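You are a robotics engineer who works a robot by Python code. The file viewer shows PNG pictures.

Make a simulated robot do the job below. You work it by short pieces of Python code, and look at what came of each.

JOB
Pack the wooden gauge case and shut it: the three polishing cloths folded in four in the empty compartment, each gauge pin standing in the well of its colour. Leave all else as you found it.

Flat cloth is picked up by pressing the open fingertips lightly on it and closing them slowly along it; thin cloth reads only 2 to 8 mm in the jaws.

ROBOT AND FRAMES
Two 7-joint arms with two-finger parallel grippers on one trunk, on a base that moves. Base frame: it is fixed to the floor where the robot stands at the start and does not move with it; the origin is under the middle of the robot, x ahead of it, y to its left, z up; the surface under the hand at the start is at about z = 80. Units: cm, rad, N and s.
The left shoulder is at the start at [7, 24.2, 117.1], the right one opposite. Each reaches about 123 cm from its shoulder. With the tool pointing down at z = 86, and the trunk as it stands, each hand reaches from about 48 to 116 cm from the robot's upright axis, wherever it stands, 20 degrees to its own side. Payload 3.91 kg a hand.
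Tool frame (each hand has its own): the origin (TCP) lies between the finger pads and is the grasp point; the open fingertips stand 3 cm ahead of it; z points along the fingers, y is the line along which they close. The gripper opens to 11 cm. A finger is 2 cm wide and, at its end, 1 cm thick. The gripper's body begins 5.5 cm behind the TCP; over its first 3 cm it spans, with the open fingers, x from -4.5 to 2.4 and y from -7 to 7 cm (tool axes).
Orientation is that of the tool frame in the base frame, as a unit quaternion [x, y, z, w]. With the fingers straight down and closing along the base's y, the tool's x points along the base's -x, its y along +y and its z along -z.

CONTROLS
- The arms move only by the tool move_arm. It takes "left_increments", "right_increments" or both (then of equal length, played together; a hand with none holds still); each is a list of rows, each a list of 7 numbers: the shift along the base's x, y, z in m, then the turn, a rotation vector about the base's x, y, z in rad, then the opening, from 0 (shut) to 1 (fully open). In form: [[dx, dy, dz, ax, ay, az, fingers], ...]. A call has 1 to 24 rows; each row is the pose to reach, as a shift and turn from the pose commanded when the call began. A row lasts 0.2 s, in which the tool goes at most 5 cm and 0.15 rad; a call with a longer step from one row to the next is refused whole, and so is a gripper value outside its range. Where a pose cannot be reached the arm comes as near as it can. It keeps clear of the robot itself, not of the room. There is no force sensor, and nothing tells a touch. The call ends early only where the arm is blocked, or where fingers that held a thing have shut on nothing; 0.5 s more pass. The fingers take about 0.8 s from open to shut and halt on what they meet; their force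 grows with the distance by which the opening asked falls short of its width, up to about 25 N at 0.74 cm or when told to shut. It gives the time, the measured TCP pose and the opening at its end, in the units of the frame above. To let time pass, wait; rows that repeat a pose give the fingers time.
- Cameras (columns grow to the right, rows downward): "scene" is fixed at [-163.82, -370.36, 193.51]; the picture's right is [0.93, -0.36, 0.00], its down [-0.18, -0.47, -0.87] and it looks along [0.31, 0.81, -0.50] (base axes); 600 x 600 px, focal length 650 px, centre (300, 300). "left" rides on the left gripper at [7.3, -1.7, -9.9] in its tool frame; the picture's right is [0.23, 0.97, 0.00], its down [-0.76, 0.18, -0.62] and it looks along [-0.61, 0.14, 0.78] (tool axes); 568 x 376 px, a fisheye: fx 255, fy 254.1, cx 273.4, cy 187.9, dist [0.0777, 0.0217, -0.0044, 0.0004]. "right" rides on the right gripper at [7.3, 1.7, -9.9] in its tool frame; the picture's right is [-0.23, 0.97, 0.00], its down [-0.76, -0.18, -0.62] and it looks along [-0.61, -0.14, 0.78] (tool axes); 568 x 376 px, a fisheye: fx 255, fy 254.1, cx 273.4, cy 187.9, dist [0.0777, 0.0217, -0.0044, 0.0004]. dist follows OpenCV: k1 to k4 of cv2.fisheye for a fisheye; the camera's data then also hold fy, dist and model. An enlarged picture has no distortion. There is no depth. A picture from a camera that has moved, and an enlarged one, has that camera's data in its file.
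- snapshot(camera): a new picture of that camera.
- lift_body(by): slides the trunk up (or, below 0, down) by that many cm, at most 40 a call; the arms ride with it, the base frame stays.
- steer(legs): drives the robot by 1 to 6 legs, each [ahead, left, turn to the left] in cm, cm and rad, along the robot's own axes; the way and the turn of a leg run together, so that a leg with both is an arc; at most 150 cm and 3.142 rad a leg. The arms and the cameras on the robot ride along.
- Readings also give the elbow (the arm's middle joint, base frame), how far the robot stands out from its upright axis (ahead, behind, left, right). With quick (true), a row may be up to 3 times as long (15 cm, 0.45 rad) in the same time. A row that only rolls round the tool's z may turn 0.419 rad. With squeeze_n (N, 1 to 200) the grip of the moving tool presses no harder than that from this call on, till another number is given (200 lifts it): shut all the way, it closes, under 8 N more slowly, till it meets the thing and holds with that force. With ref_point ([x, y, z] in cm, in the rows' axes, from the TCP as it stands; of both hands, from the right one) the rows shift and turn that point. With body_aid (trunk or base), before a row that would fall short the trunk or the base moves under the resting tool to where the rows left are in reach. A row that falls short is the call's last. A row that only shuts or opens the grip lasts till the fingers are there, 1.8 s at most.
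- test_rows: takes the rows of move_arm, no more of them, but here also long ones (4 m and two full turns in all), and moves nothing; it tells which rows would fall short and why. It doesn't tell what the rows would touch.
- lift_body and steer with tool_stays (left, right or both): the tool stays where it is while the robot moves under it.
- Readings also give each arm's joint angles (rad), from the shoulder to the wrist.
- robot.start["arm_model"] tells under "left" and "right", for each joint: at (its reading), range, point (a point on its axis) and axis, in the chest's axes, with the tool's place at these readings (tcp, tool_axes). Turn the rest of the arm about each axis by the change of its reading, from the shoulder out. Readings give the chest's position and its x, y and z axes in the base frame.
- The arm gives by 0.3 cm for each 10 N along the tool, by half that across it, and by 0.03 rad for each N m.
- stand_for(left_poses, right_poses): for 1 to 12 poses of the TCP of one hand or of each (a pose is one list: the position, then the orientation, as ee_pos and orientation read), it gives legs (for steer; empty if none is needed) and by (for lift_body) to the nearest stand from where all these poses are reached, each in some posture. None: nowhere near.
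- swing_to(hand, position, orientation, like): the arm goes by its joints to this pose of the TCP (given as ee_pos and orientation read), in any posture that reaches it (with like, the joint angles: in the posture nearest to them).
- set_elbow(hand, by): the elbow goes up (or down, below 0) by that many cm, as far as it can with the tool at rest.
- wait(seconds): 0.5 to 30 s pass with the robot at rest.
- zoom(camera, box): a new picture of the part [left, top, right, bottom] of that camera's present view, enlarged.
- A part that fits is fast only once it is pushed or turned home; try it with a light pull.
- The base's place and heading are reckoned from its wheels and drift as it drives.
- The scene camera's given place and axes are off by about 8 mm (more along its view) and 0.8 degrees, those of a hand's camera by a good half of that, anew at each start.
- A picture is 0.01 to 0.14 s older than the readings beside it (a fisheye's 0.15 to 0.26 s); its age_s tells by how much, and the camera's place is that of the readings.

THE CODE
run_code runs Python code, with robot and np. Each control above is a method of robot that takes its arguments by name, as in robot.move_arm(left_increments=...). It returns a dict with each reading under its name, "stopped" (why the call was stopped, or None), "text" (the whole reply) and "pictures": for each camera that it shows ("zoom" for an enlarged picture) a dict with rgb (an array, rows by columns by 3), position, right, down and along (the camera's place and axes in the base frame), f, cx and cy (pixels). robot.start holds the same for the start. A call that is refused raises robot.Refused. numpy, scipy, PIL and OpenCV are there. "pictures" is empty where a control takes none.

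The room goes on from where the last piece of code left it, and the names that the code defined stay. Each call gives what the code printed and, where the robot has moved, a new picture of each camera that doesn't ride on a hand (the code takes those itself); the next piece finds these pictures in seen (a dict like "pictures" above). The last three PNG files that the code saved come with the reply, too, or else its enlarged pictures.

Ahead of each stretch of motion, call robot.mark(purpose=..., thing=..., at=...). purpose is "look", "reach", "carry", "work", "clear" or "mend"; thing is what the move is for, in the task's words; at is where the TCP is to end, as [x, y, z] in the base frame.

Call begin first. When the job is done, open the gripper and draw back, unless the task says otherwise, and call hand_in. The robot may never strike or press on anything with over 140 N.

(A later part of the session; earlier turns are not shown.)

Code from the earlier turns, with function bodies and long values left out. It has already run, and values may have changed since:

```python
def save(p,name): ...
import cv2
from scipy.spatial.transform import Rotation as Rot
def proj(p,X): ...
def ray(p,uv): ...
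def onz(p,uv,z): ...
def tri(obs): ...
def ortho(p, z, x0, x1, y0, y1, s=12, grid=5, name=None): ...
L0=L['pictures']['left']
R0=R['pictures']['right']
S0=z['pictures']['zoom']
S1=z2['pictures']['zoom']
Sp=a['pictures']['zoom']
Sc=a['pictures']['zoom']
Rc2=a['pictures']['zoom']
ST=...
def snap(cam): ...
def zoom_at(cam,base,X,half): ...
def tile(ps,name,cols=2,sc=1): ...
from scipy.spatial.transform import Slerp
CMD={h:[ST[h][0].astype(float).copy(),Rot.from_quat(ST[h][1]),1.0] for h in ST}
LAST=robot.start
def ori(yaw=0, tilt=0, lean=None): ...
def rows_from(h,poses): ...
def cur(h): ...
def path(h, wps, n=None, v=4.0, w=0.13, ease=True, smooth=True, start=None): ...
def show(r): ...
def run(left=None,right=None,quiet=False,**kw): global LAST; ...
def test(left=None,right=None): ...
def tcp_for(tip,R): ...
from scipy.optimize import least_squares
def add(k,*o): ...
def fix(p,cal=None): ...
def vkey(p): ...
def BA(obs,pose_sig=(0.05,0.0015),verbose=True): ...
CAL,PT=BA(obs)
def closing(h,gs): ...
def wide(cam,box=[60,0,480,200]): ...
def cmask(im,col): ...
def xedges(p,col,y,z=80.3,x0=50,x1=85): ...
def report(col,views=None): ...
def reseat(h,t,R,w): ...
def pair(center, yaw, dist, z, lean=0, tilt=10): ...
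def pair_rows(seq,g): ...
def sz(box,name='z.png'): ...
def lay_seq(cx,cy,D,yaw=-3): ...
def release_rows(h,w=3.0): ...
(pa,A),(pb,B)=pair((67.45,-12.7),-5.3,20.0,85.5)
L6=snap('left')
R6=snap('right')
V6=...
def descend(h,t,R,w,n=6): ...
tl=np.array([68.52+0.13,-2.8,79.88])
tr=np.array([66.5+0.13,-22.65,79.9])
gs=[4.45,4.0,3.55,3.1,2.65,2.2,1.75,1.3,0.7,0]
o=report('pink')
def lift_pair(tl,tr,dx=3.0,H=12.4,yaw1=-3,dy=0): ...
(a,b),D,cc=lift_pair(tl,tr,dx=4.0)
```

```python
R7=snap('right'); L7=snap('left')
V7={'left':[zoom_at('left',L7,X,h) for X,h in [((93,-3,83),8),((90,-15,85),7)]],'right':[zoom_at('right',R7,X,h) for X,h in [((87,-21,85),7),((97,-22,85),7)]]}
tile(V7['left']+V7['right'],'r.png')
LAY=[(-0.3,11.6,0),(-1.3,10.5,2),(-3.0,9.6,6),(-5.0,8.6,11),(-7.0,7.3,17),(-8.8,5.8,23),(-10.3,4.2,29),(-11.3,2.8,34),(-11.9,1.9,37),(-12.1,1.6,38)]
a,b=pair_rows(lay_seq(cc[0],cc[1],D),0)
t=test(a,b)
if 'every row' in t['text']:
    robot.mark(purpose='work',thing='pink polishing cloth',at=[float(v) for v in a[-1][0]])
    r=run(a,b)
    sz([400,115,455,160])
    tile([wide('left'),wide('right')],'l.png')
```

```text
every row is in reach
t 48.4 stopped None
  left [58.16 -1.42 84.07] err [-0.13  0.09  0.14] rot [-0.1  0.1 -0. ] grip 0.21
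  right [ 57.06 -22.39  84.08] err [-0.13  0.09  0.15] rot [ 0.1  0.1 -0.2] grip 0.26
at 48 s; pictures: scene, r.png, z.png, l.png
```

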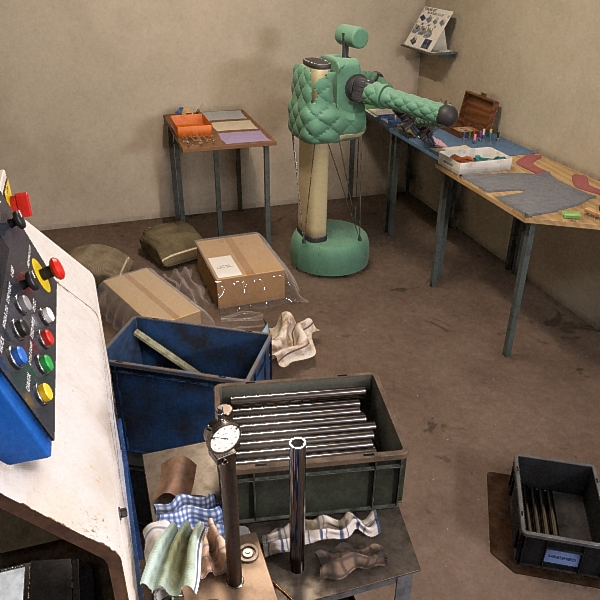

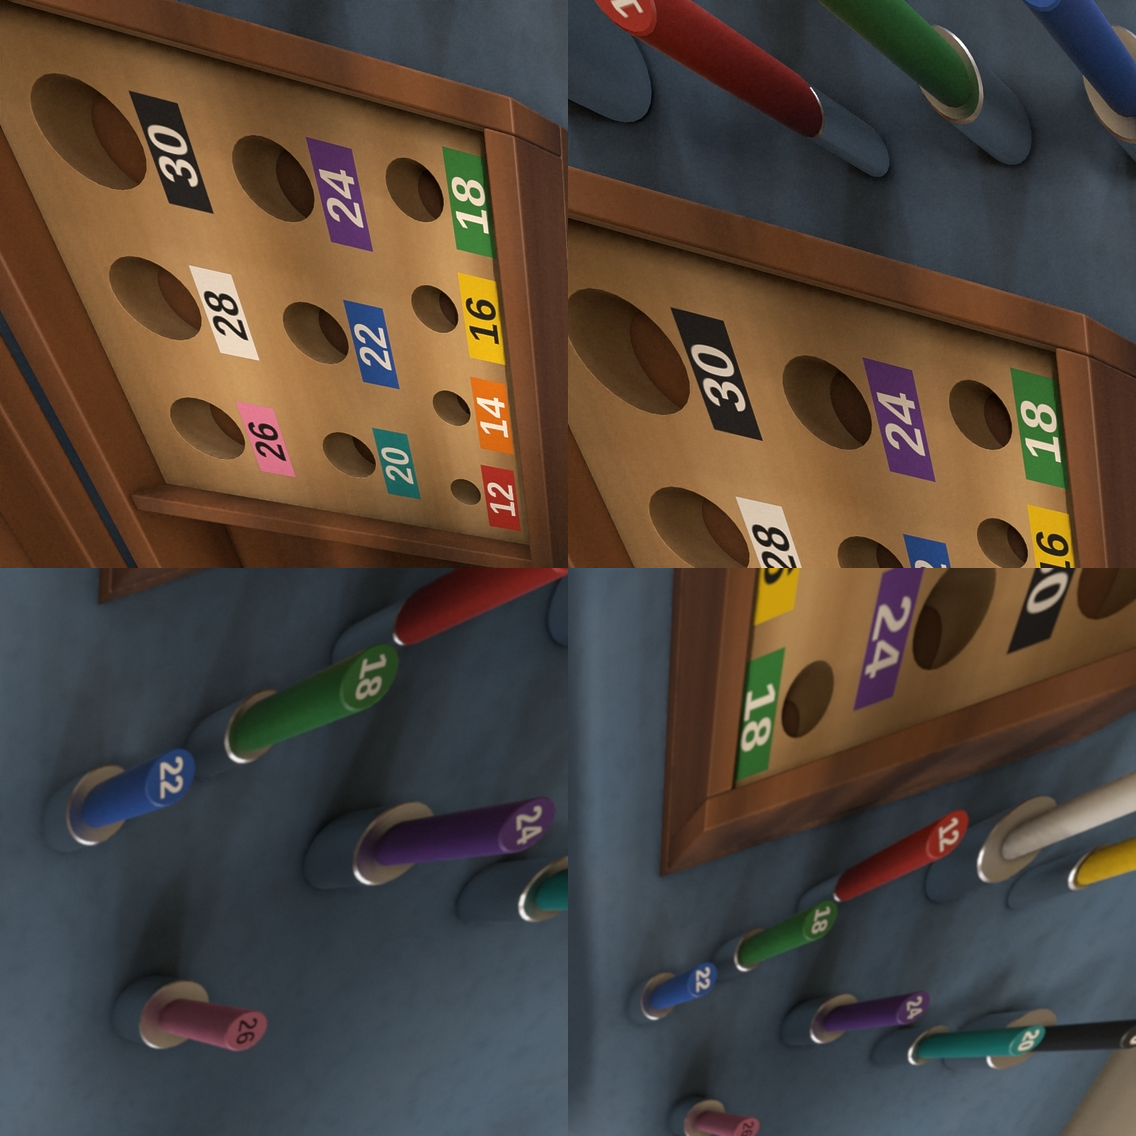

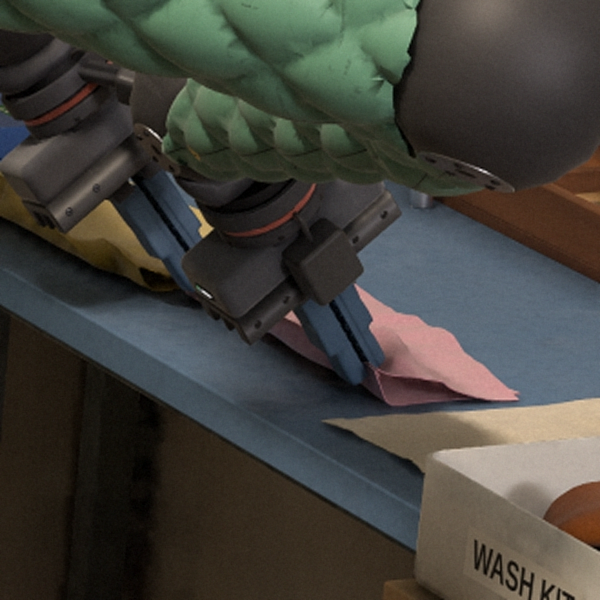

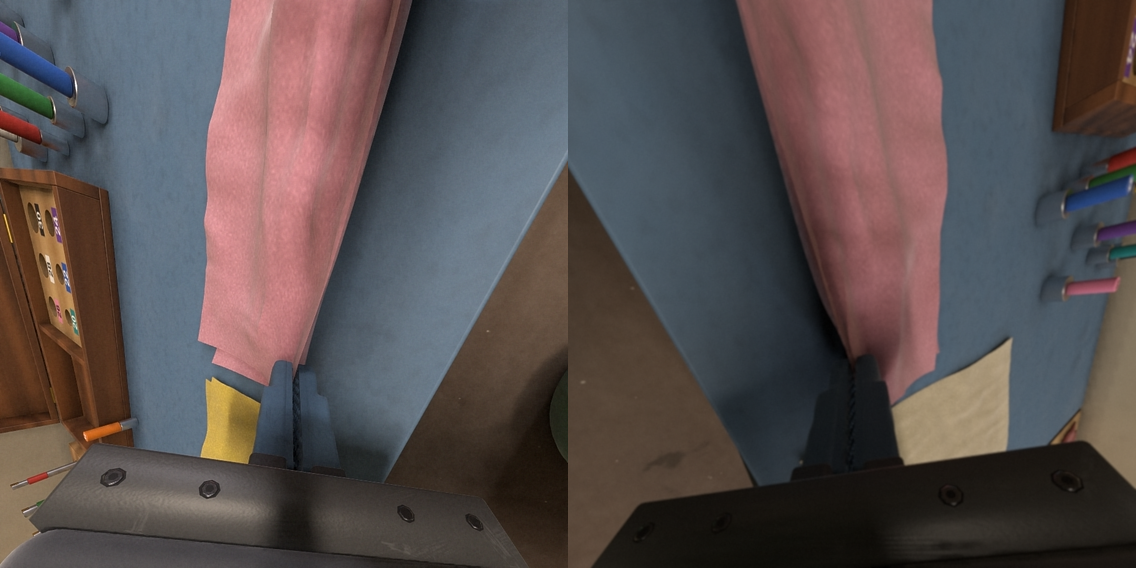

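```python
# scene camera: rotation fix from known points
pts={'top_blue':(117,283),'top_green':(184,270),'top_red':(234,259),'top_teal':(435,290),'top_purple':(311,285),'w20':(80,245),'w22':(127,268)}
CAL['scene']=np.zeros(6)
for q in (S0,S1,Sp,Sc): q['cam']='scene'
def rs(x):
    q=fix(Sp,{'scene':np.r_[0,0,0,x]}); return np.concatenate([proj(q,PT[k])-np.array(v) for k,v in pts.items()])
s=least_squares(rs,np.zeros(3)); print(np.degrees(s.x),s.fun.round(1)); CAL['scene']=np.r_[0,0,0,s.x]
im=np.asarray(Rc2['rgb']).astype('uint8')
save({'rgb':cv2.resize(im[:340,:260],None,fx=3,fy=3,interpolation=cv2.INTER_CUBIC)},'r.png')
save({'rgb':cv2.resize(np.asarray(R0['rgb']).astype('uint8')[:180,:220],None,fx=4,fy=4,interpolation=cv2.INTER_CUBIC)},'l.png')
```

```text
[ 1.02630596  0.04582611 -0.15164298] [-1.  -1.3 -0.5  1.1  0.1 -0.5 -2.1 -1.9  4.5  3.2 -0.6  0.1 -0.3 -0.8]
at 48 s; pictures: r.png, l.png
```

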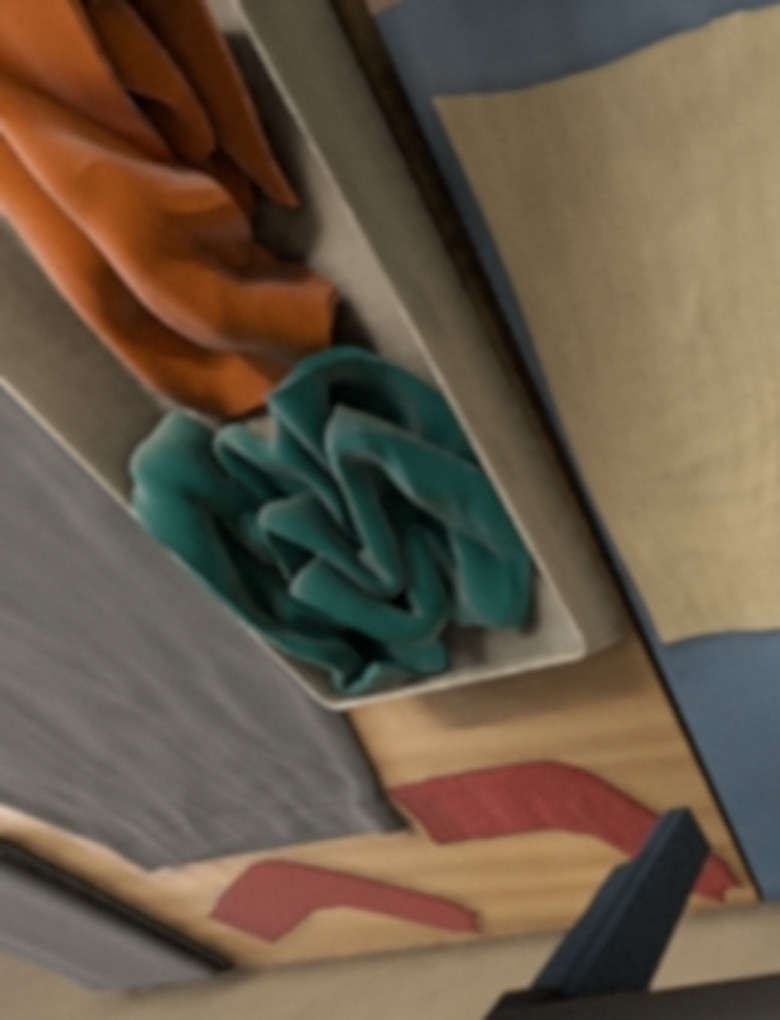

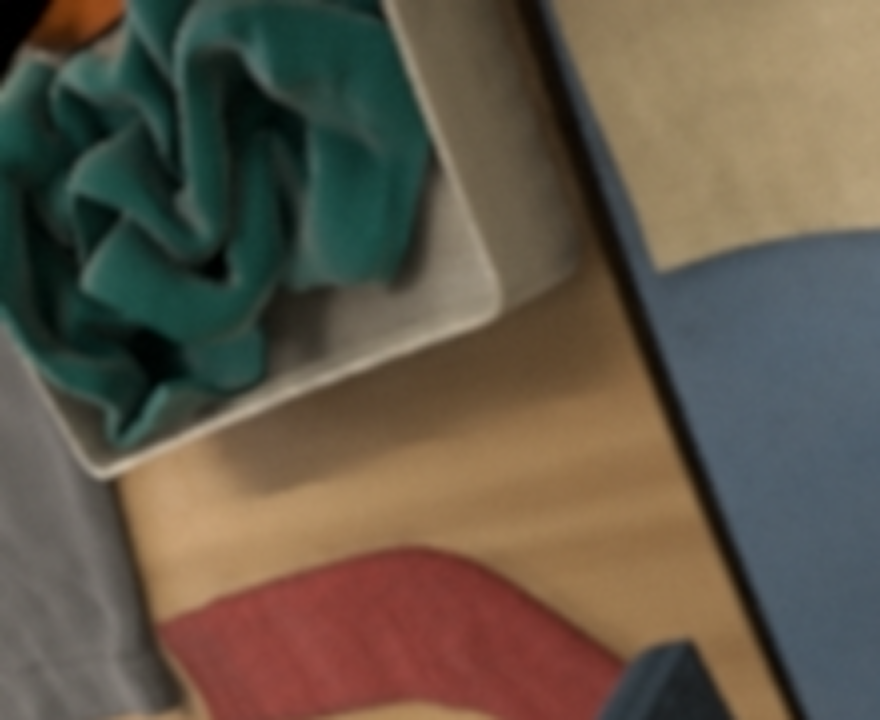

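```python
X,e=tri([(fix(R0),(497/4,313/4)),(fix(S1),(392,342))]); print('tray far-left top',X.round(1),e)
X2,e=tri([(fix(R0),(103/4,475/4)),(fix(S1),(525,408))]); print('tray far-right top',X2.round(1),e)
print('near-left top',onz(fix(S1),(86,371),X[2]).round(1), onz(fix(Rc2),(240/3,10/3),X[2]).round(1))
print('beige',onz(fix(Rc2),(434/3,98/3),80.3).round(1),onz(fix(Rc2),(662/3,641/3),80.3).round(1))
for y in(-30,-47,-48): print(y,xedges(Rc2,'beige',y,z=80.4,x0=51.2))
(pa,A),(pb,B)=pair((65.9,-38.8),-3.5,18.2,85.5)
test(path('left',[(pa,A,6.5)],n=12),path('right',[(pb,B,6.5)],n=12))
for ln in (25,38):
    (qa,QA),(qb,QB)=pair((58,-38),-3,18.2,81.6,ln)
    test(path('left',[(pa,A,6.5),(qa,QA,0)],n=20),path('right',[(pb,B,6.5),(qb,QB,0)],n=20))
print(LAST['left_joint angles'],LAST['right_joint angles'],LAST['left_elbow'],LAST['right_elbow'])
```

```text
tray far-left top [ 76.5 -55.9  87.4] [0.04070661096829128, 0.040706610968284325]
tray far-right top [ 75.2 -78.6  87.3] [0.011011442647724691, 0.01101144264774274]
near-left top [ 42.9 -54.1  87.4] [ 52.8 -54.1  87.4]
beige [ 52.2 -51.2  80.3] [ 77.6 -52.8  80.3]
-30 (np.float64(54.75), np.float64(79.0))
-47 (np.float64(52.95), np.float64(78.1))
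-48 (np.float64(52.75), np.float64(78.0))
every row is in reach
every row is in reach
every row is in reach
[1.384, 0.593, -1.826, 2.325, -2.632, 1.374, 0.22] [1.417, 1.133, -1.902, 2.463, -2.69, 1.136, 0.058] [52.8, 51.5, 108.0] [32.7, -71.7, 112.4]
at 48 s; pictures: scene
```

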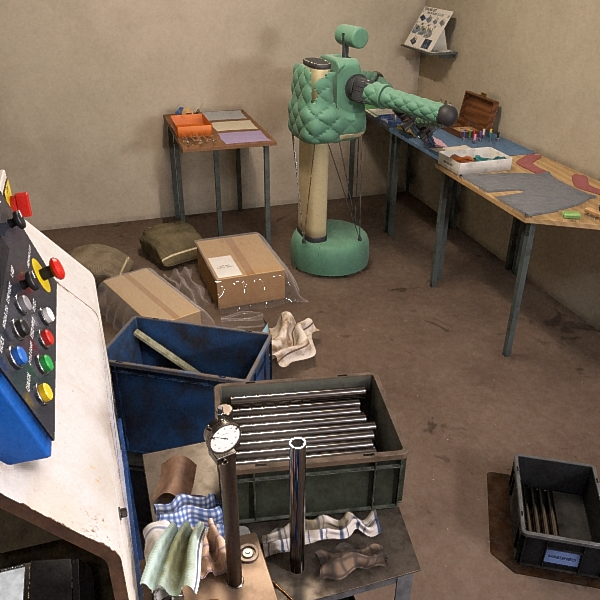

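```python
def release_rows(h,w=3.0):
    p,R,g=cur(h); zt=R.as_matrix()[:,2]
    return [(p,R,1.0),(p-zt*0.8,R,2.2),(p-zt*2.6,R,w),(p-zt*5.0,R,w+0.5)]
ra,rb=release_rows('left'),release_rows('right')
robot.mark(purpose='clear',thing='pink polishing cloth',at=[float(v) for v in ra[-1][0]])
r=run(ra,rb,quiet=True)
(pa,A),(pb,B)=pair((66.2,-38.8),-4.6,18.2,85.5)
(ma,MA),(mb,MB)=pair((60,-23),-4,19.5,89,17)
robot.mark(purpose='reach',thing='beige polishing cloth',at=[float(v) for v in pa])
r=run(path('left',[(ma,MA,5),(pa,A,6.0)],n=10),path('right',[(mb,MB,5),(pb,B,6.0)],n=10))
o=report('beige')
a=ortho(fix(o['left'][0]),80.4,48,88,-50,-10,s=15,grid=2); b=ortho(fix(o['right'][0]),80.4,48,88,-64,-24,s=15,grid=2)
tile([a,b],'l.png'); sz([400,110,475,170])
```

```text
t 53.1 stopped None
  left [ 66.81 -29.15  88.56] err [-0.16  0.06  0.11] rot [-0.1  0.3  0.2] grip 5.98
  right [ 66.27 -48.09  87.39] err [ 0.84  0.3  -1.06] rot [-0.   0.2 -0.2] grip 6.0
left near 54.15 far 79.45 tip [ 66.76 -29.67  85.61] near len 12.61 far len 12.69 grip 5.98
right near 52.8 far 78.5 tip [ 66.3  -47.57  84.44] near len 13.50 far len 12.20 grip 6.0
at 53 s; pictures: scene, l.png, z.png
```

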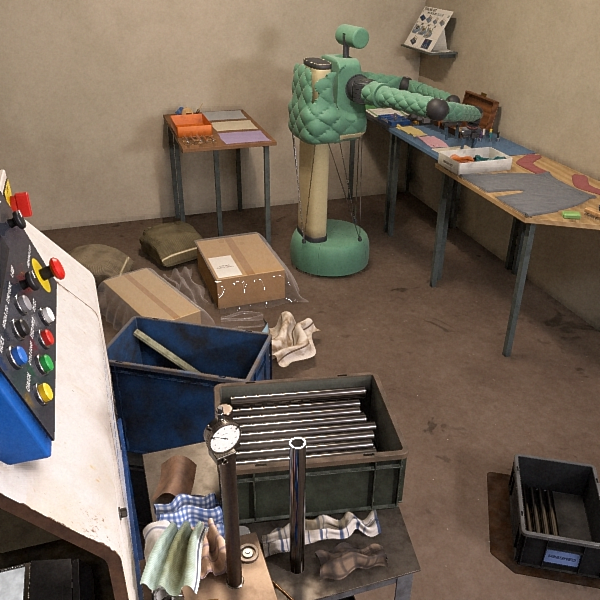

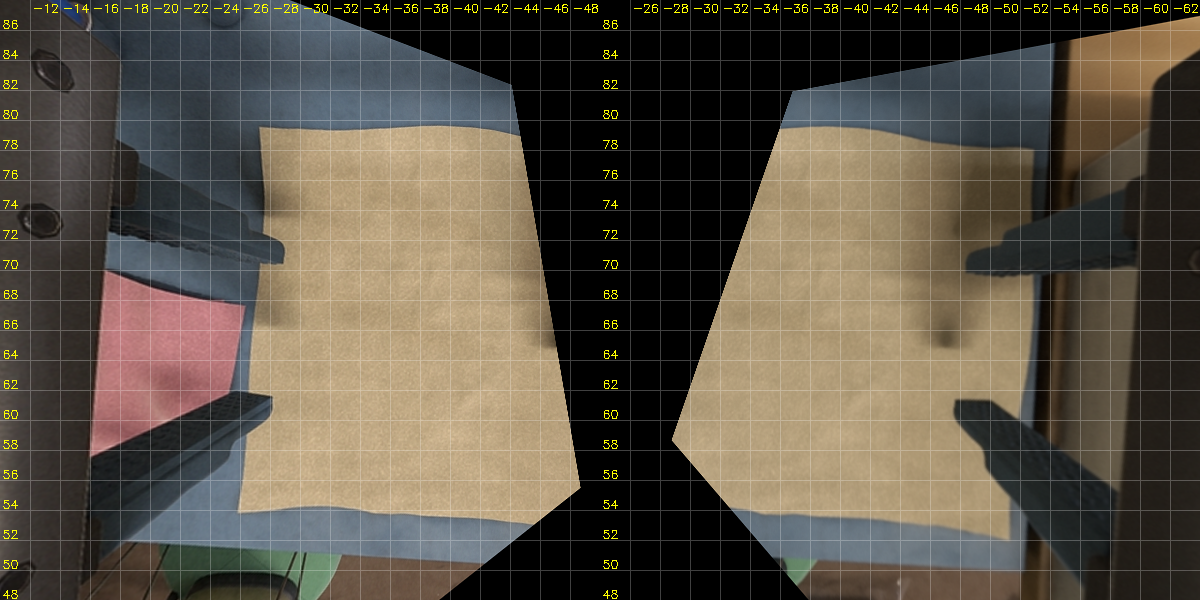

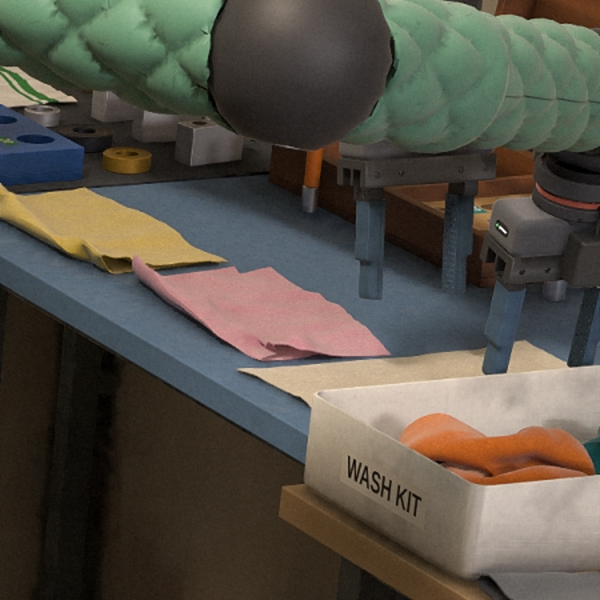

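```python
print(LAST['text'])
tl=np.array([66.8+0.14,-29.75,79.88]); tr=np.array([65.65+0.13,-47.85,79.9])
test(descend('left',tl,A,6.0),descend('right',tr,B,6.0))
sz([410,85,500,175])
```

```text
t: 53.1
left_ee_pos: [66.81, -29.15, 88.56]
left_orientation: [-0.677, 0.731, -0.058, -0.066]
left_grip_width: 5.98
left_joint angles: [1.412, 0.073, -1.571, 1.604, -1.712, 1.384, -0.119]
left_elbow: [60.5, 24.49, 109.0]
right_ee_pos: [66.27, -48.09, 87.39]
right_orientation: [0.733, 0.674, 0.063, -0.06]
right_grip_width: 6.0
right_joint angles: [1.642, 1.335, -1.859, 1.948, -1.503, 1.25, -0.908]
right_elbow: [23.1, -76.0, 117.7]
left joints allow a turn about the tool's z of: [2.793, -3.142]
right joints allow a turn about the tool's z of: [3.84, -1.92]
trunk travel left (down, up): [-62.0, 32.0]
robot x, y, heading: [0.06, 0.1, -0.002]
stands out: [73.0, 27.0, 32.0, 85.0]
chest position: [1.09, -0.63, 117.47]
chest axes: [[1.0, 0.0001, -0.0094], [0.0, 1.0, 0.0054], [0.0094, -0.0054, 0.9999]]
every row is in reach
at 53 s; pictures: scene, z.png
```

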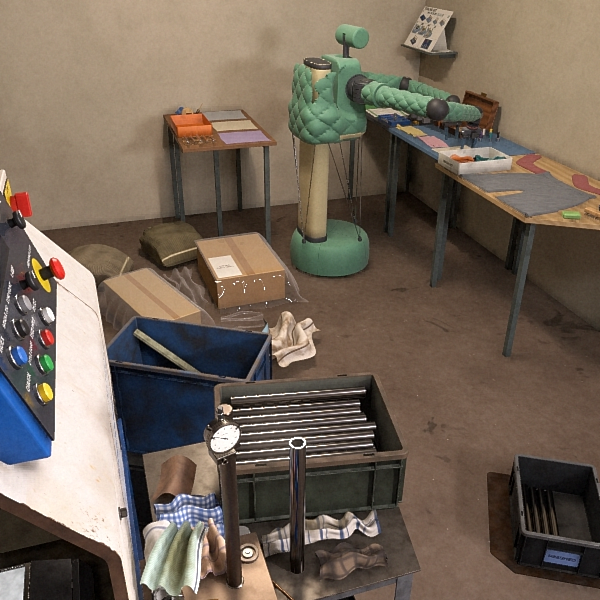

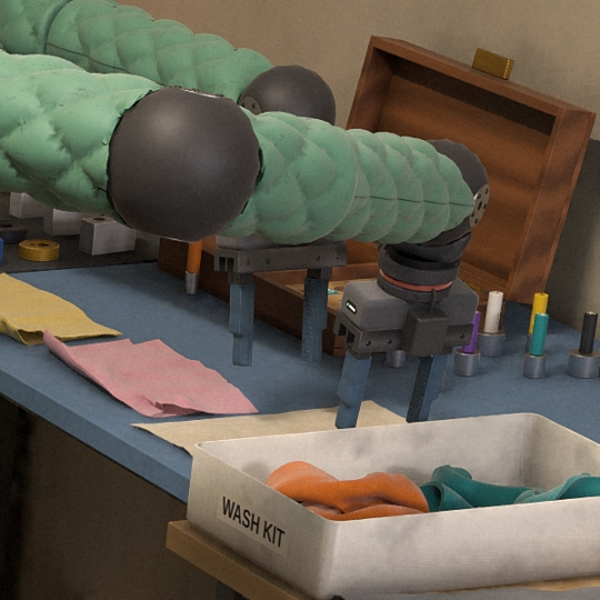

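```python
MOUNT={}
for h,p in(('left',L0),('right',R0)):
    R=Rot.from_quat(ST[h][1]); A_=np.stack([p['right'],p['down'],p['along']],1)
    MOUNT[h]=(R.inv().apply(p['position']-ST[h][0]),R.inv()*Rot.from_matrix(A_))
    print(h,MOUNT[h][0].round(2))
def toolpose(p):
    t,Rm=MOUNT[p['cam']]; A_=np.stack([p['right'],p['down'],p['along']],1)
    R=Rot.from_matrix(A_)*Rm.inv(); return np.asarray(p['position'])-R.apply(t),R
for h in('left','right'):
    p=snap(h); P,R=toolpose(p); print(h,P.round(2),(P-CMD[h][0]).round(2),'cam',p['position'])
```

```text
left [ 7.35 -1.77 -9.86]
right [ 7.37  1.7  -9.86]
left [ 66.72 -29.18  88.55] [-0.25  0.03  0.09] cam [ 68.09 -34.79  99.55]
right [ 66.25 -48.15  87.37] [ 0.82  0.24 -1.09] cam [ 68.4  -42.77  98.36]
at 53 s; pictures: none, as the robot has not moved
```

```python
TILT=[15,10]
def pair(center,yaw,dist,z,lean=0):
    c=np.array([center[0],center[1],z],float); Rz=Rot.from_euler('z',yaw,degrees=True); u=Rz.apply([0,1,0])
    Ln=Rot.from_rotvec(-np.radians(lean)*u)
    A=Ln*ori(90+yaw,TILT[0]); B=Ln*ori(-90+yaw,TILT[1])
    return (tcp_for(c+u*dist/2,A),A),(tcp_for(c-u*dist/2,B),B)
A=ori(90-3.7,15); B=ori(-90-3.7,10)
tl=np.array([66.8+0.16,-29.5,79.97]); tr=np.array([65.65+0.13,-47.85,79.9])
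robot.mark(purpose='reach',thing='beige polishing cloth',at=[float(v) for v in tcp_for(tl,A)])
up=np.array([0,0,2.6])
r=run(path('left',[(tcp_for(tl+up,A),A,6.0)],n=3),path('right',[(tcp_for(tr+up,B),B,6.0)],n=3))
```

```text
t 54.4 stopped None
  left [ 66.84 -28.71  85.59] err [-0.17  0.02  0.12] rot [ 0.2  0.1 -0.1] grip 5.98
  right [ 66.59 -48.11  84.31] err [ 0.84  0.26 -1.14] rot [-0.   0.1 -0. ] grip 6.0
at 54 s; pictures: scene
```

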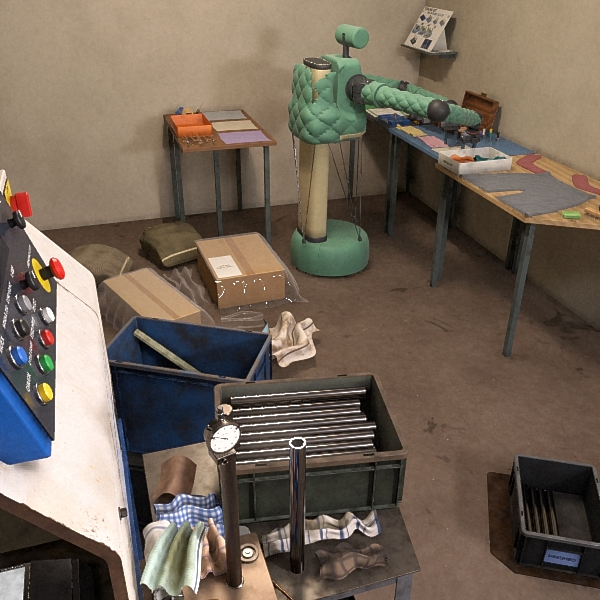

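```python
CMD['right'][0]=CMD['right'][0]+np.array([0.97,0.18,-1.26])
def run(left=None,right=None,quiet=False,**kw):
    global LAST
    n=max(len(left or []),len(right or []))
    if left and len(left)<n: left=left+[left[-1]]*(n-len(left))
    if right and len(right)<n: right=right+[right[-1]]*(n-len(right))
    k=int(np.ceil(n/24)); sz_=int(np.ceil(n/k))
    for i in range(0,n,sz_):
        a={}
        if left: a['left_increments']=rows_from('left',left[i:i+sz_])
        if right: a['right_increments']=rows_from('right',right[i:i+sz_])
        tt=robot.test_rows(**a)['text']
        if 'every row is in reach' not in tt: raise RuntimeError('not run: '+tt)
        r=robot.move_arm(**a,**kw); LAST=r
        bad=False
        for h,q in(('left',left),('right',right)):
            if q:
                e=q[i:i+sz_][-1]; CMD[h]=[np.array(e[0],float),e[1],e[2]/11.0]
                if np.linalg.norm(np.array(r[h+'_ee_pos'])-CMD[h][0])>0.9: bad=True
        extra=[l for l in r['text'].split('\n') if not l.startswith(('t:','left','right','trunk','robot x','stands','chest'))]
        if r['stopped'] or bad: print('PROBLEM',r['text']); show(r); raise RuntimeError('stopped')
        if extra: print('NOTE',extra)
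    if not quiet: show(r)
    return r
def land(h,t,R,w):
    p,R0,g=cur(h); e=tcp_for(t,R); hh=p[2]-e[2]
    return [(np.r_[(p+(e-p)*u)[:2],e[2]+hh*k],R,w) for u,k in((0.8,0.7),(1,0.3),(1,0))]
r=run(land('left',tl,A,6.0),land('right',tr,B,6.0)); o=report('beige')
robot.mark(purpose='work',thing='beige polishing cloth',at=[float(v) for v in CMD['left'][0]])
gs=[5.6,5.2,4.8,4.4]
r=run(closing('left',gs),closing('right',gs)); o=report('beige')
tile([o['left'][0],o['right'][0]],'l.png')
```

```text
t 55.4 stopped None
  left [ 66.84 -28.7   83.24] err [-0.17  0.03  0.37] rot [ 0.  -0.  -0.1] grip 5.98
  right [ 65.64 -48.31  83.24] err [-0.11  0.06  0.39] rot [-0.1 -0.2 -0.1] grip 6.0
left near 50.0 far 79.55 tip [ 66.79 -29.47  80.34] near len 16.79 far len 12.76 grip 5.98
right near 52.65 far 78.65 tip [ 65.68 -47.8   80.28] near len 13.03 far len 12.97 grip 6.0
t 56.5 stopped None
  left [ 66.88 -28.69  83.24] err [-0.13  0.04  0.37] rot [-0.2  0.1 -0.2] grip 4.27
  right [ 65.63 -48.34  83.24] err [-0.12  0.03  0.39] rot [ 0.1 -0.  -0. ] grip 4.35
left near 50.0 far 78.65 tip [ 66.82 -29.47  80.35] near len 16.82 far len 11.83 grip 4.27
right near 53.5 far 77.75 tip [ 65.66 -47.82  80.29] near len 12.16 far len 12.09 grip 4.35
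at 57 s; pictures: scene, l.png
```

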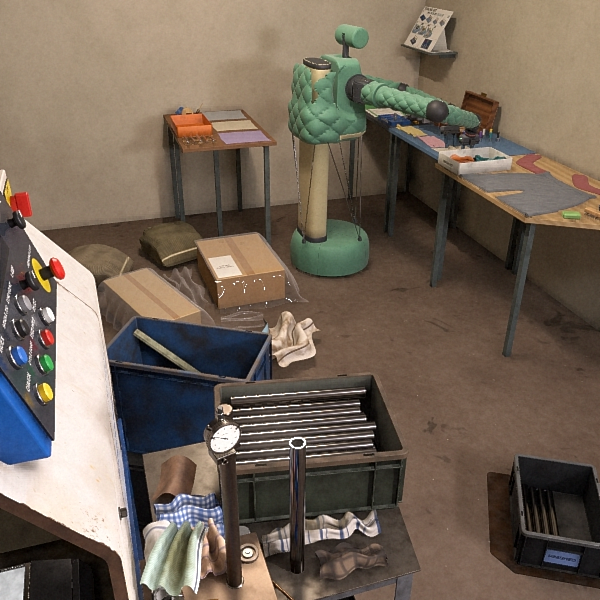

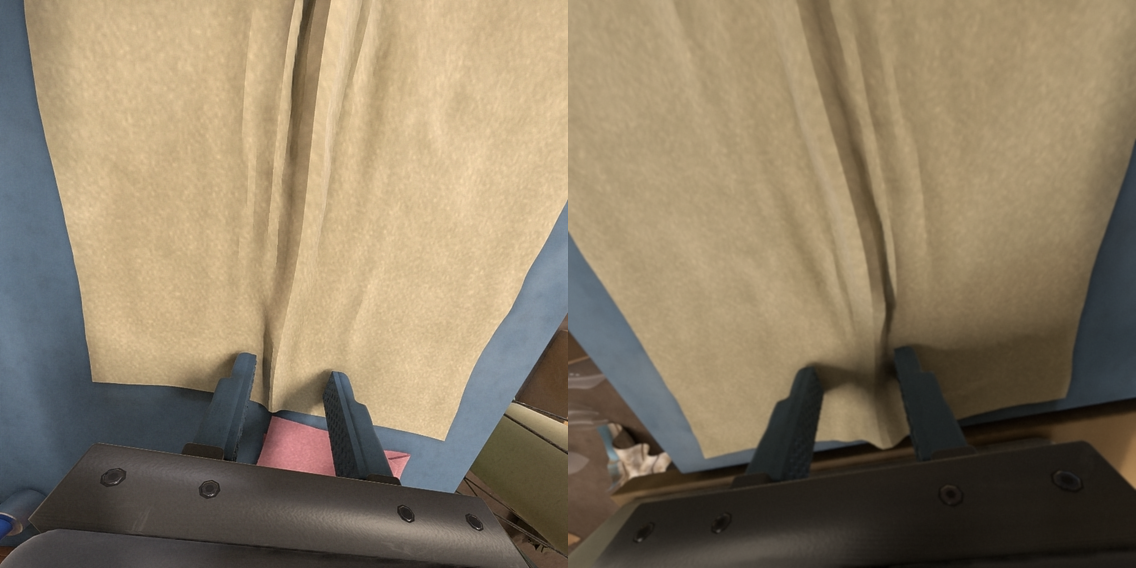

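```python
gs=[3.95,3.5,3.05,2.6,2.15,1.7,1.25,0.65,0]
r=run(closing('left',gs),closing('right',gs)); o=report('beige')
print(xedges(o['left'][0],'beige',-30,x0=52.5))
tile([o['left'][0],o['right'][0],zoom_at('left',snap('left'),tl+[0,-2,0],5),zoom_at('right',snap('right'),tr+[0,2,0],5)],'l.png')
```

```text
t 60.3 stopped None
  left [ 66.86 -28.72  83.24] err [-0.15  0.01  0.37] rot [ 0.1 -0.1  0.1] grip 0.27
  right [ 65.67 -48.27  83.25] err [-0.08  0.1   0.4 ] rot [ 0.1 -0.1  0.1] grip 0.22
left near 50.0 far 76.8 tip [ 66.81 -29.49  80.34] near len 16.81 far len 9.99 grip 0.27
right near 55.7 far 75.5 tip [ 65.71 -47.74  80.3 ] near len 10.01 far len 9.79 grip 0.22
(np.float64(57.05), np.float64(76.8))
at 60 s; pictures: scene, l.png
```

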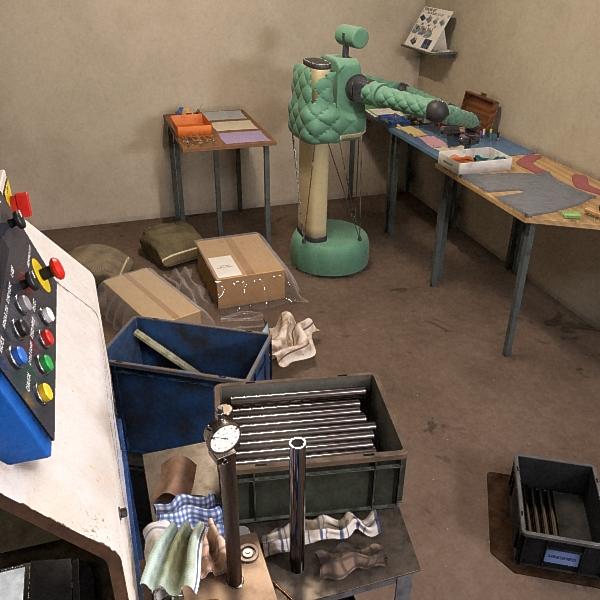

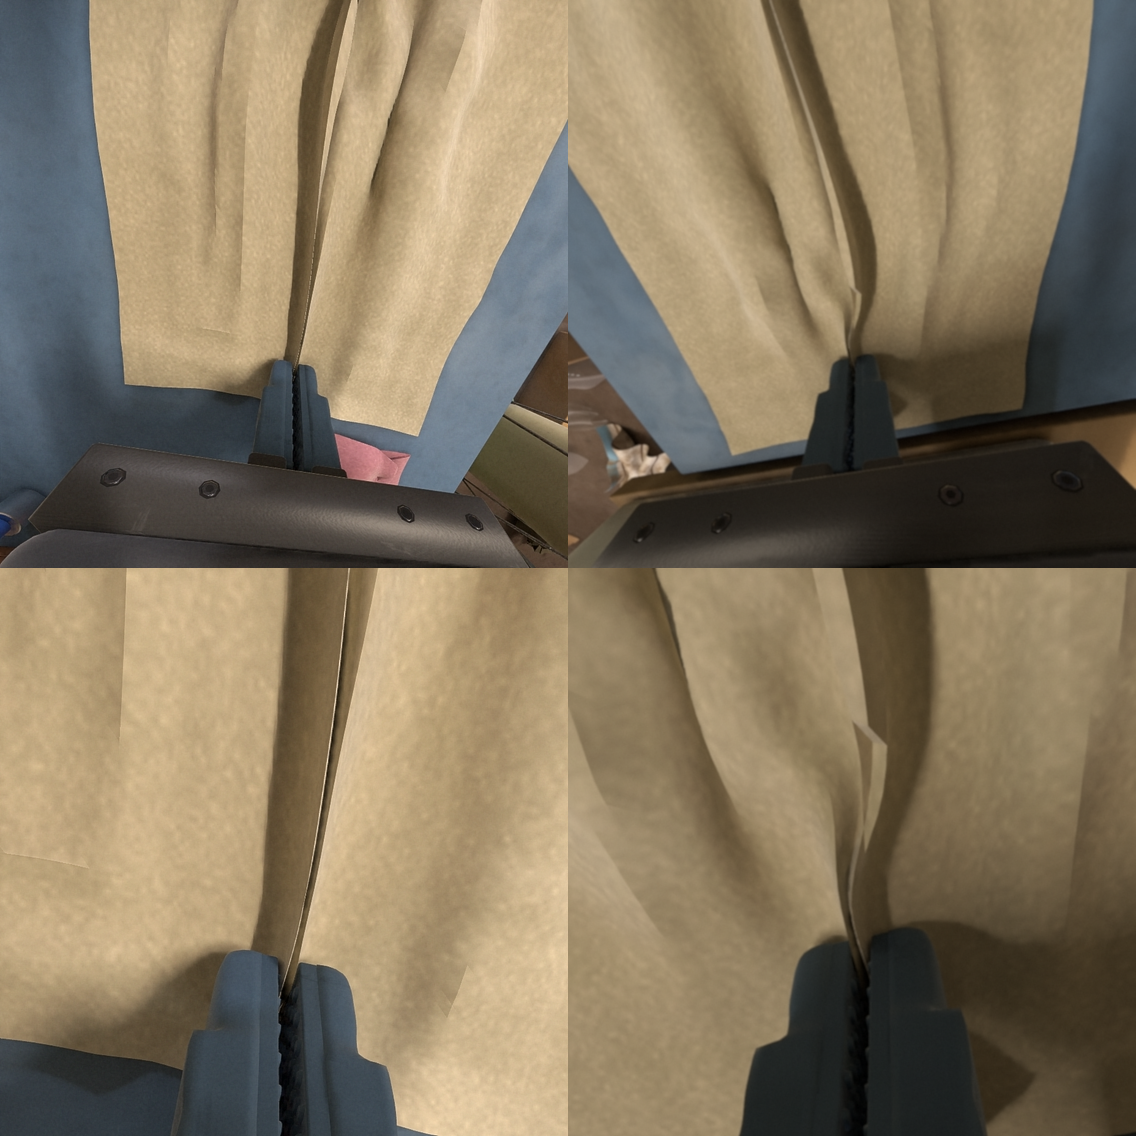

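```python
(a,b),D,cc=lift_pair(tl,tr,dx=5.0,dy=0.2)
robot.mark(purpose='work',thing='beige polishing cloth',at=[float(v) for v in a[-1][0]])
r=run(a,b)
sz([425,110,480,160])
tile([wide('left'),wide('right')],'l.png')
L8=snap('left')
V8={'left':[zoom_at('left',L8,X,h) for X,h in [((87,-21,85),7),((99,-21,85),8)]]}
tile(V8['left'],'r.png')
```

```text
t 62.7 stopped None
  left [ 71.78 -28.51  95.39] err [-0.11  0.01  0.09] rot [ 0.1 -0.  -0.1] grip 0.26
  right [ 70.76 -48.11  95.51] err [-0.1   0.07  0.16] rot [-0.3  0.1 -0.2] grip 0.22
at 64 s; pictures: scene, z.png, l.png, r.png
```

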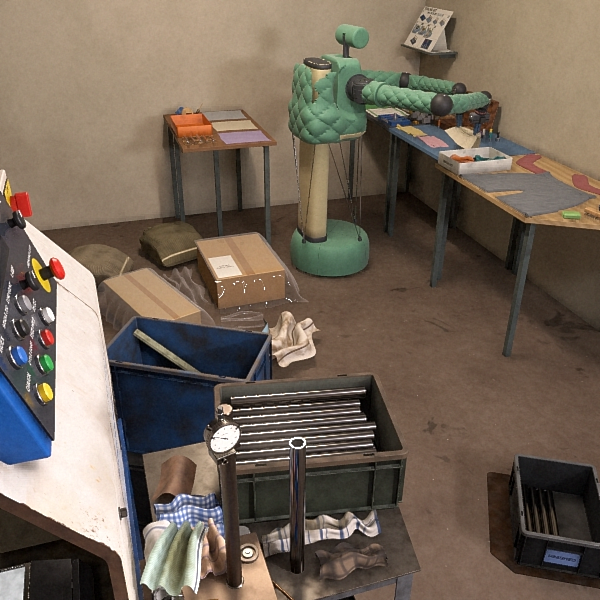

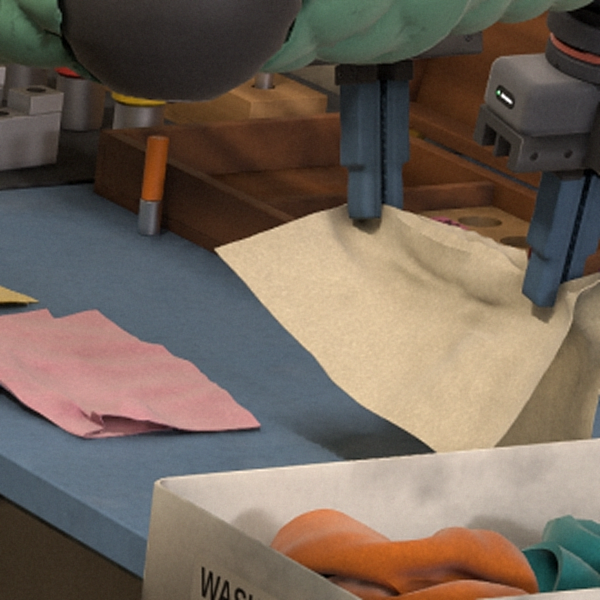

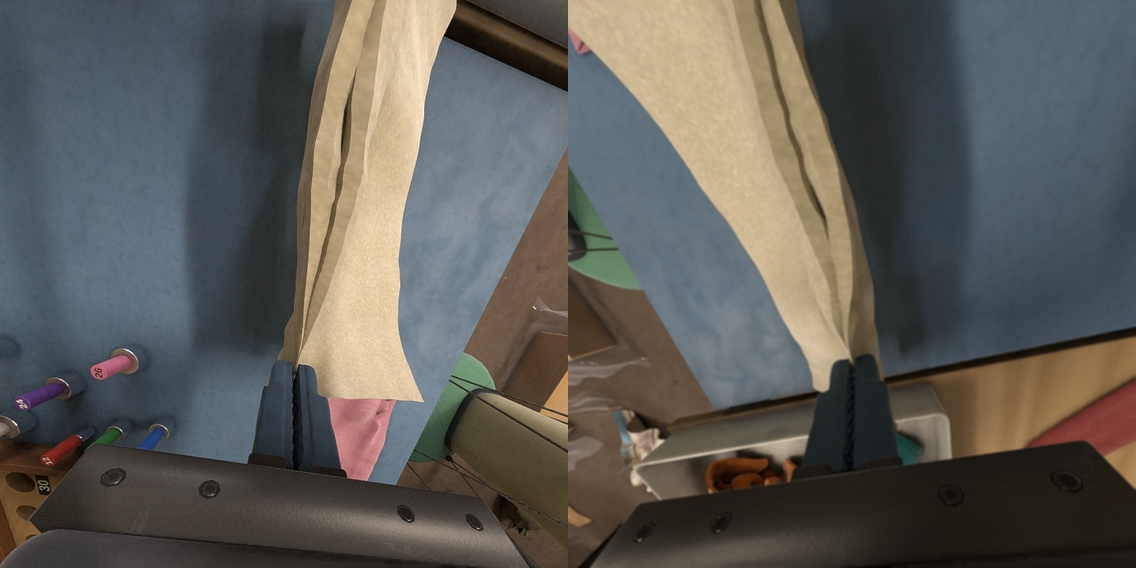

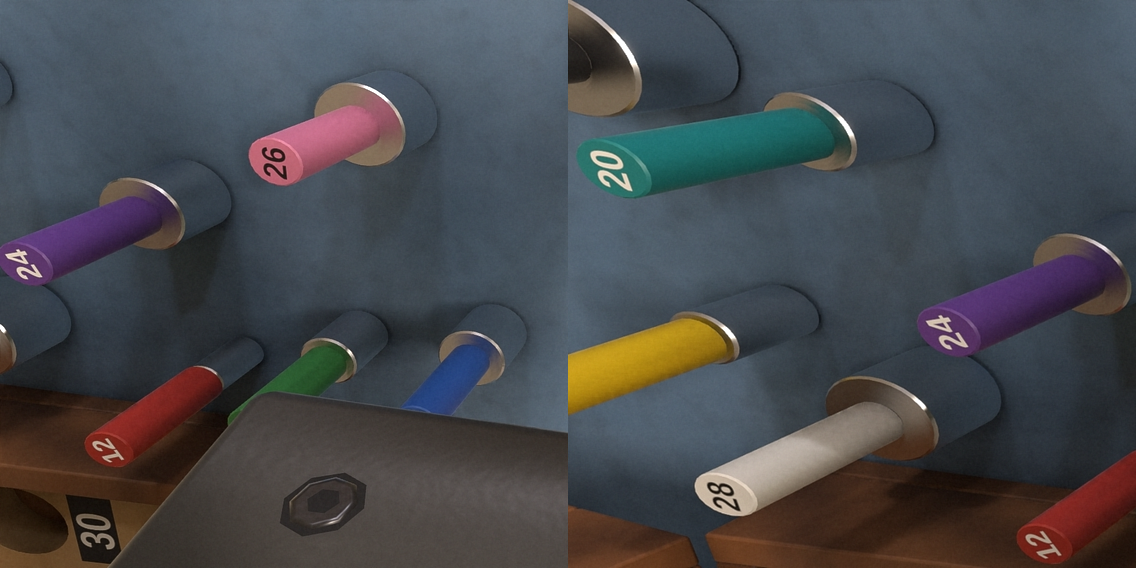

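```python
S8=sz([435,112,505,165]); S8['cam']='scene'
tile([snap('left'),snap('right'),wide('left',[0,0,568,100]),wide('right',[0,0,568,100])],'l.png')
```

```text
at 64 s; pictures: z.png, l.png
```

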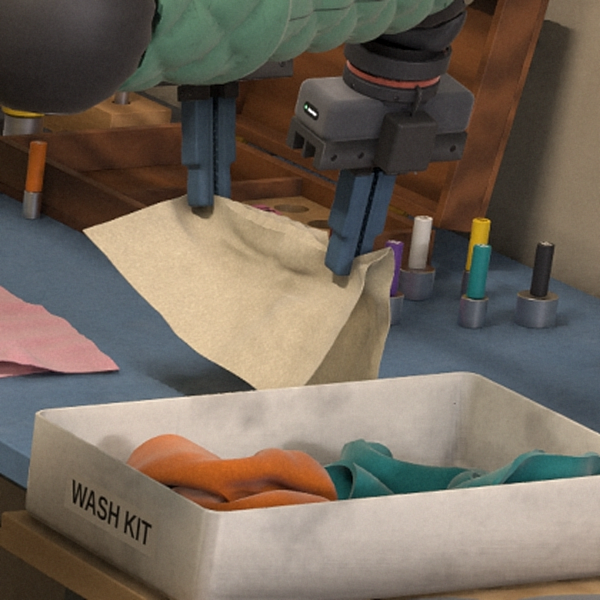

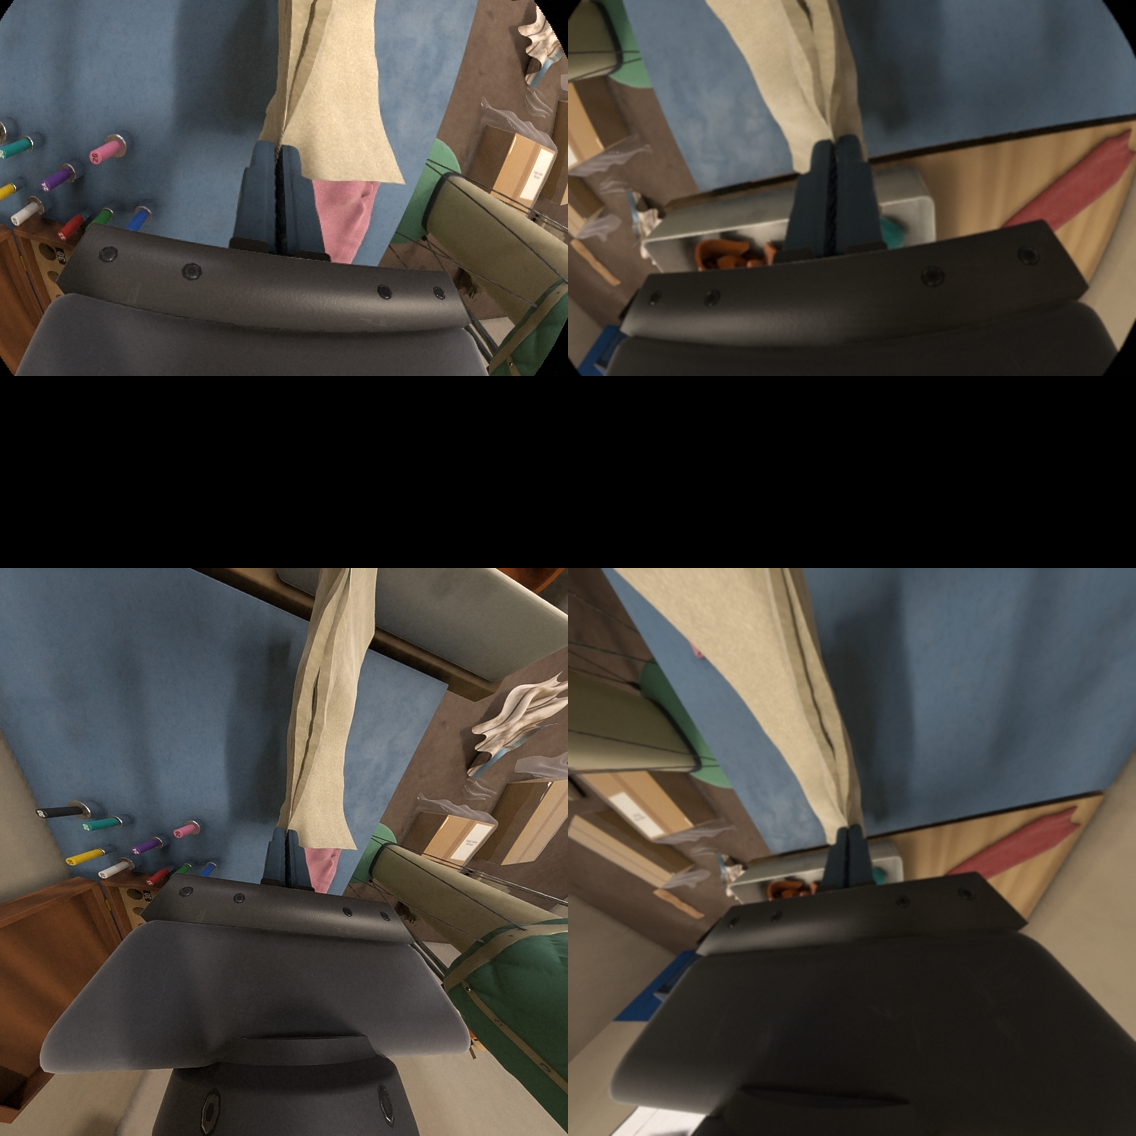

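```python
d=Rot.from_euler('z',-3,degrees=True).apply([1,0,0])
c=np.array(cc)
seq=[((c[0]+s*d[0],c[1]+s*d[1]),-3,D,92.4+dz,0) for s,dz in [(-0.8,0.1),(-2.8,0.3),(-5.4,0.4),(-8.2,0.4),(-10.8,0.4),(-12.7,0.3),(-13.7,0.1),(-14,-0.2)]]
c2=c-14*d[:2]
LAY2=[(0.3,11.5,0),(1.3,10.4,2),(3.0,9.5,5),(5.0,8.5,9),(7.0,7.2,14),(8.8,5.7,19),(10.3,4.1,24),(11.3,2.7,28),(11.9,1.8,31),(12.1,1.55,32)]
seq+=[((c2[0]+s*d[0],c2[1]+s*d[1]),-3,D,80+z,-ln) for s,z,ln in LAY2]
a,b=pair_rows(seq,0); print(a[-1][0],b[-1][0])
robot.mark(purpose='work',thing='beige polishing cloth',at=[float(v) for v in a[-1][0]])
r=run(a,b)
sz([415,112,490,165])
tile([wide('left'),wide('right')],'l.png')
```

```text
[ 71.52789834 -28.49918466  84.00745467] [ 70.52762576 -48.15908022  84.05549302]
t 67.8 stopped None
  left [ 71.36 -28.51  84.09] err [-0.17 -0.01  0.08] rot [-0.   0.1  0.2] grip 0.26
  right [ 70.44 -48.12  84.21] err [-0.09  0.04  0.15] rot [ 0.1  0.1 -0.1] grip 0.22
at 68 s; pictures: scene, z.png, l.png
```

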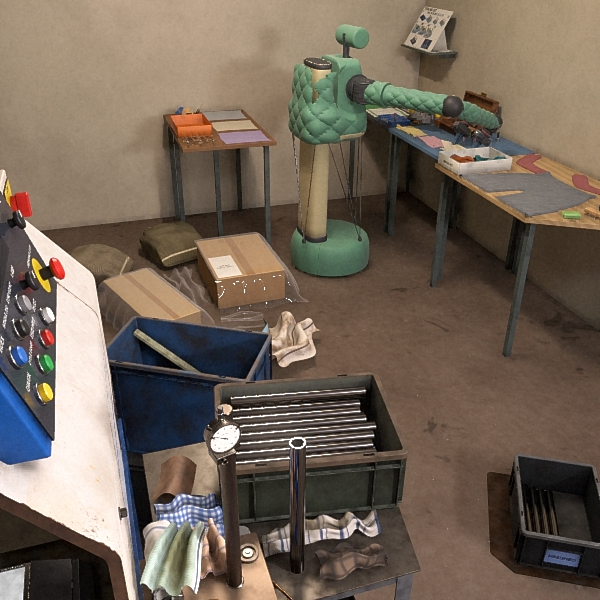

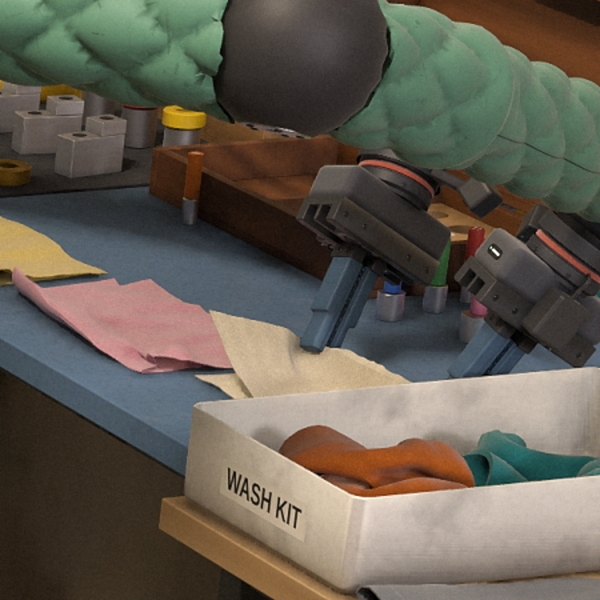

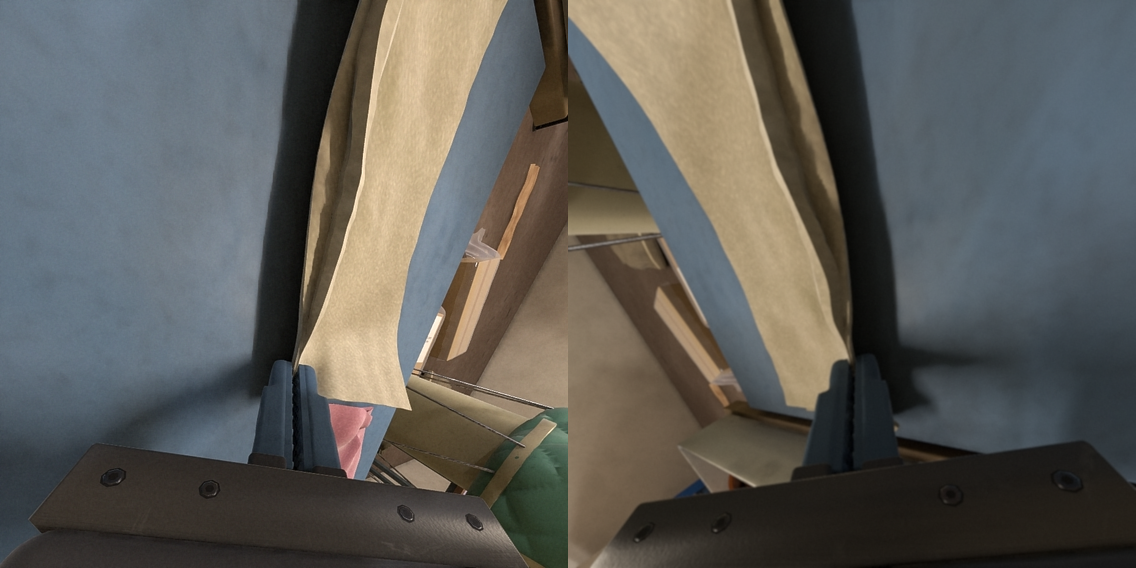

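```python
ra,rb=release_rows('left'),release_rows('right')
robot.mark(purpose='clear',thing='beige polishing cloth',at=[float(v) for v in ra[-1][0]])
r=run(ra,rb,quiet=True)
R0y=ori(-3,0)
pa=np.array([63.0,14.6,91.5]); pb=np.array([66.0,-39.0,91.5])
robot.mark(purpose='reach',thing='yellow polishing cloth',at=[float(v) for v in pa])
Sl=Slerp([0,1],Rot.concatenate([CMD['left'][1],R0y])); Sr=Slerp([0,1],Rot.concatenate([CMD['right'][1],R0y]))
r=run(path('left',[((68,-12,93.5),Sl(0.38),5),(pa,R0y,7)],n=16),path('right',[((70.5,-45,92),Sr(0.38),5),(pb,R0y,7)],n=16))
L9=snap('left'); R9=snap('right'); wl=wide('left',[40,0,520,200]); wr=wide('right',[40,0,520,200])
a=ortho(fix(wl),80.5,50,80,-6,34,s=18,grid=2); b=ortho(fix(wr),80.5,50,80,-59,-19,s=18,grid=2)
tile([a,b,wl,wr],'l.png'); sz([390,115,470,165])
```

```text
t 77.7 stopped None
  left [62.84 14.62 91.67] err [-0.16  0.02  0.17] rot [ 0.2 -0.1  0. ] grip 6.98
  right [ 65.91 -39.01  91.7 ] err [-0.09 -0.01  0.2 ] rot [ 0.2  0.1 -0.2] grip 6.93
at 78 s; pictures: scene, l.png, z.png
```

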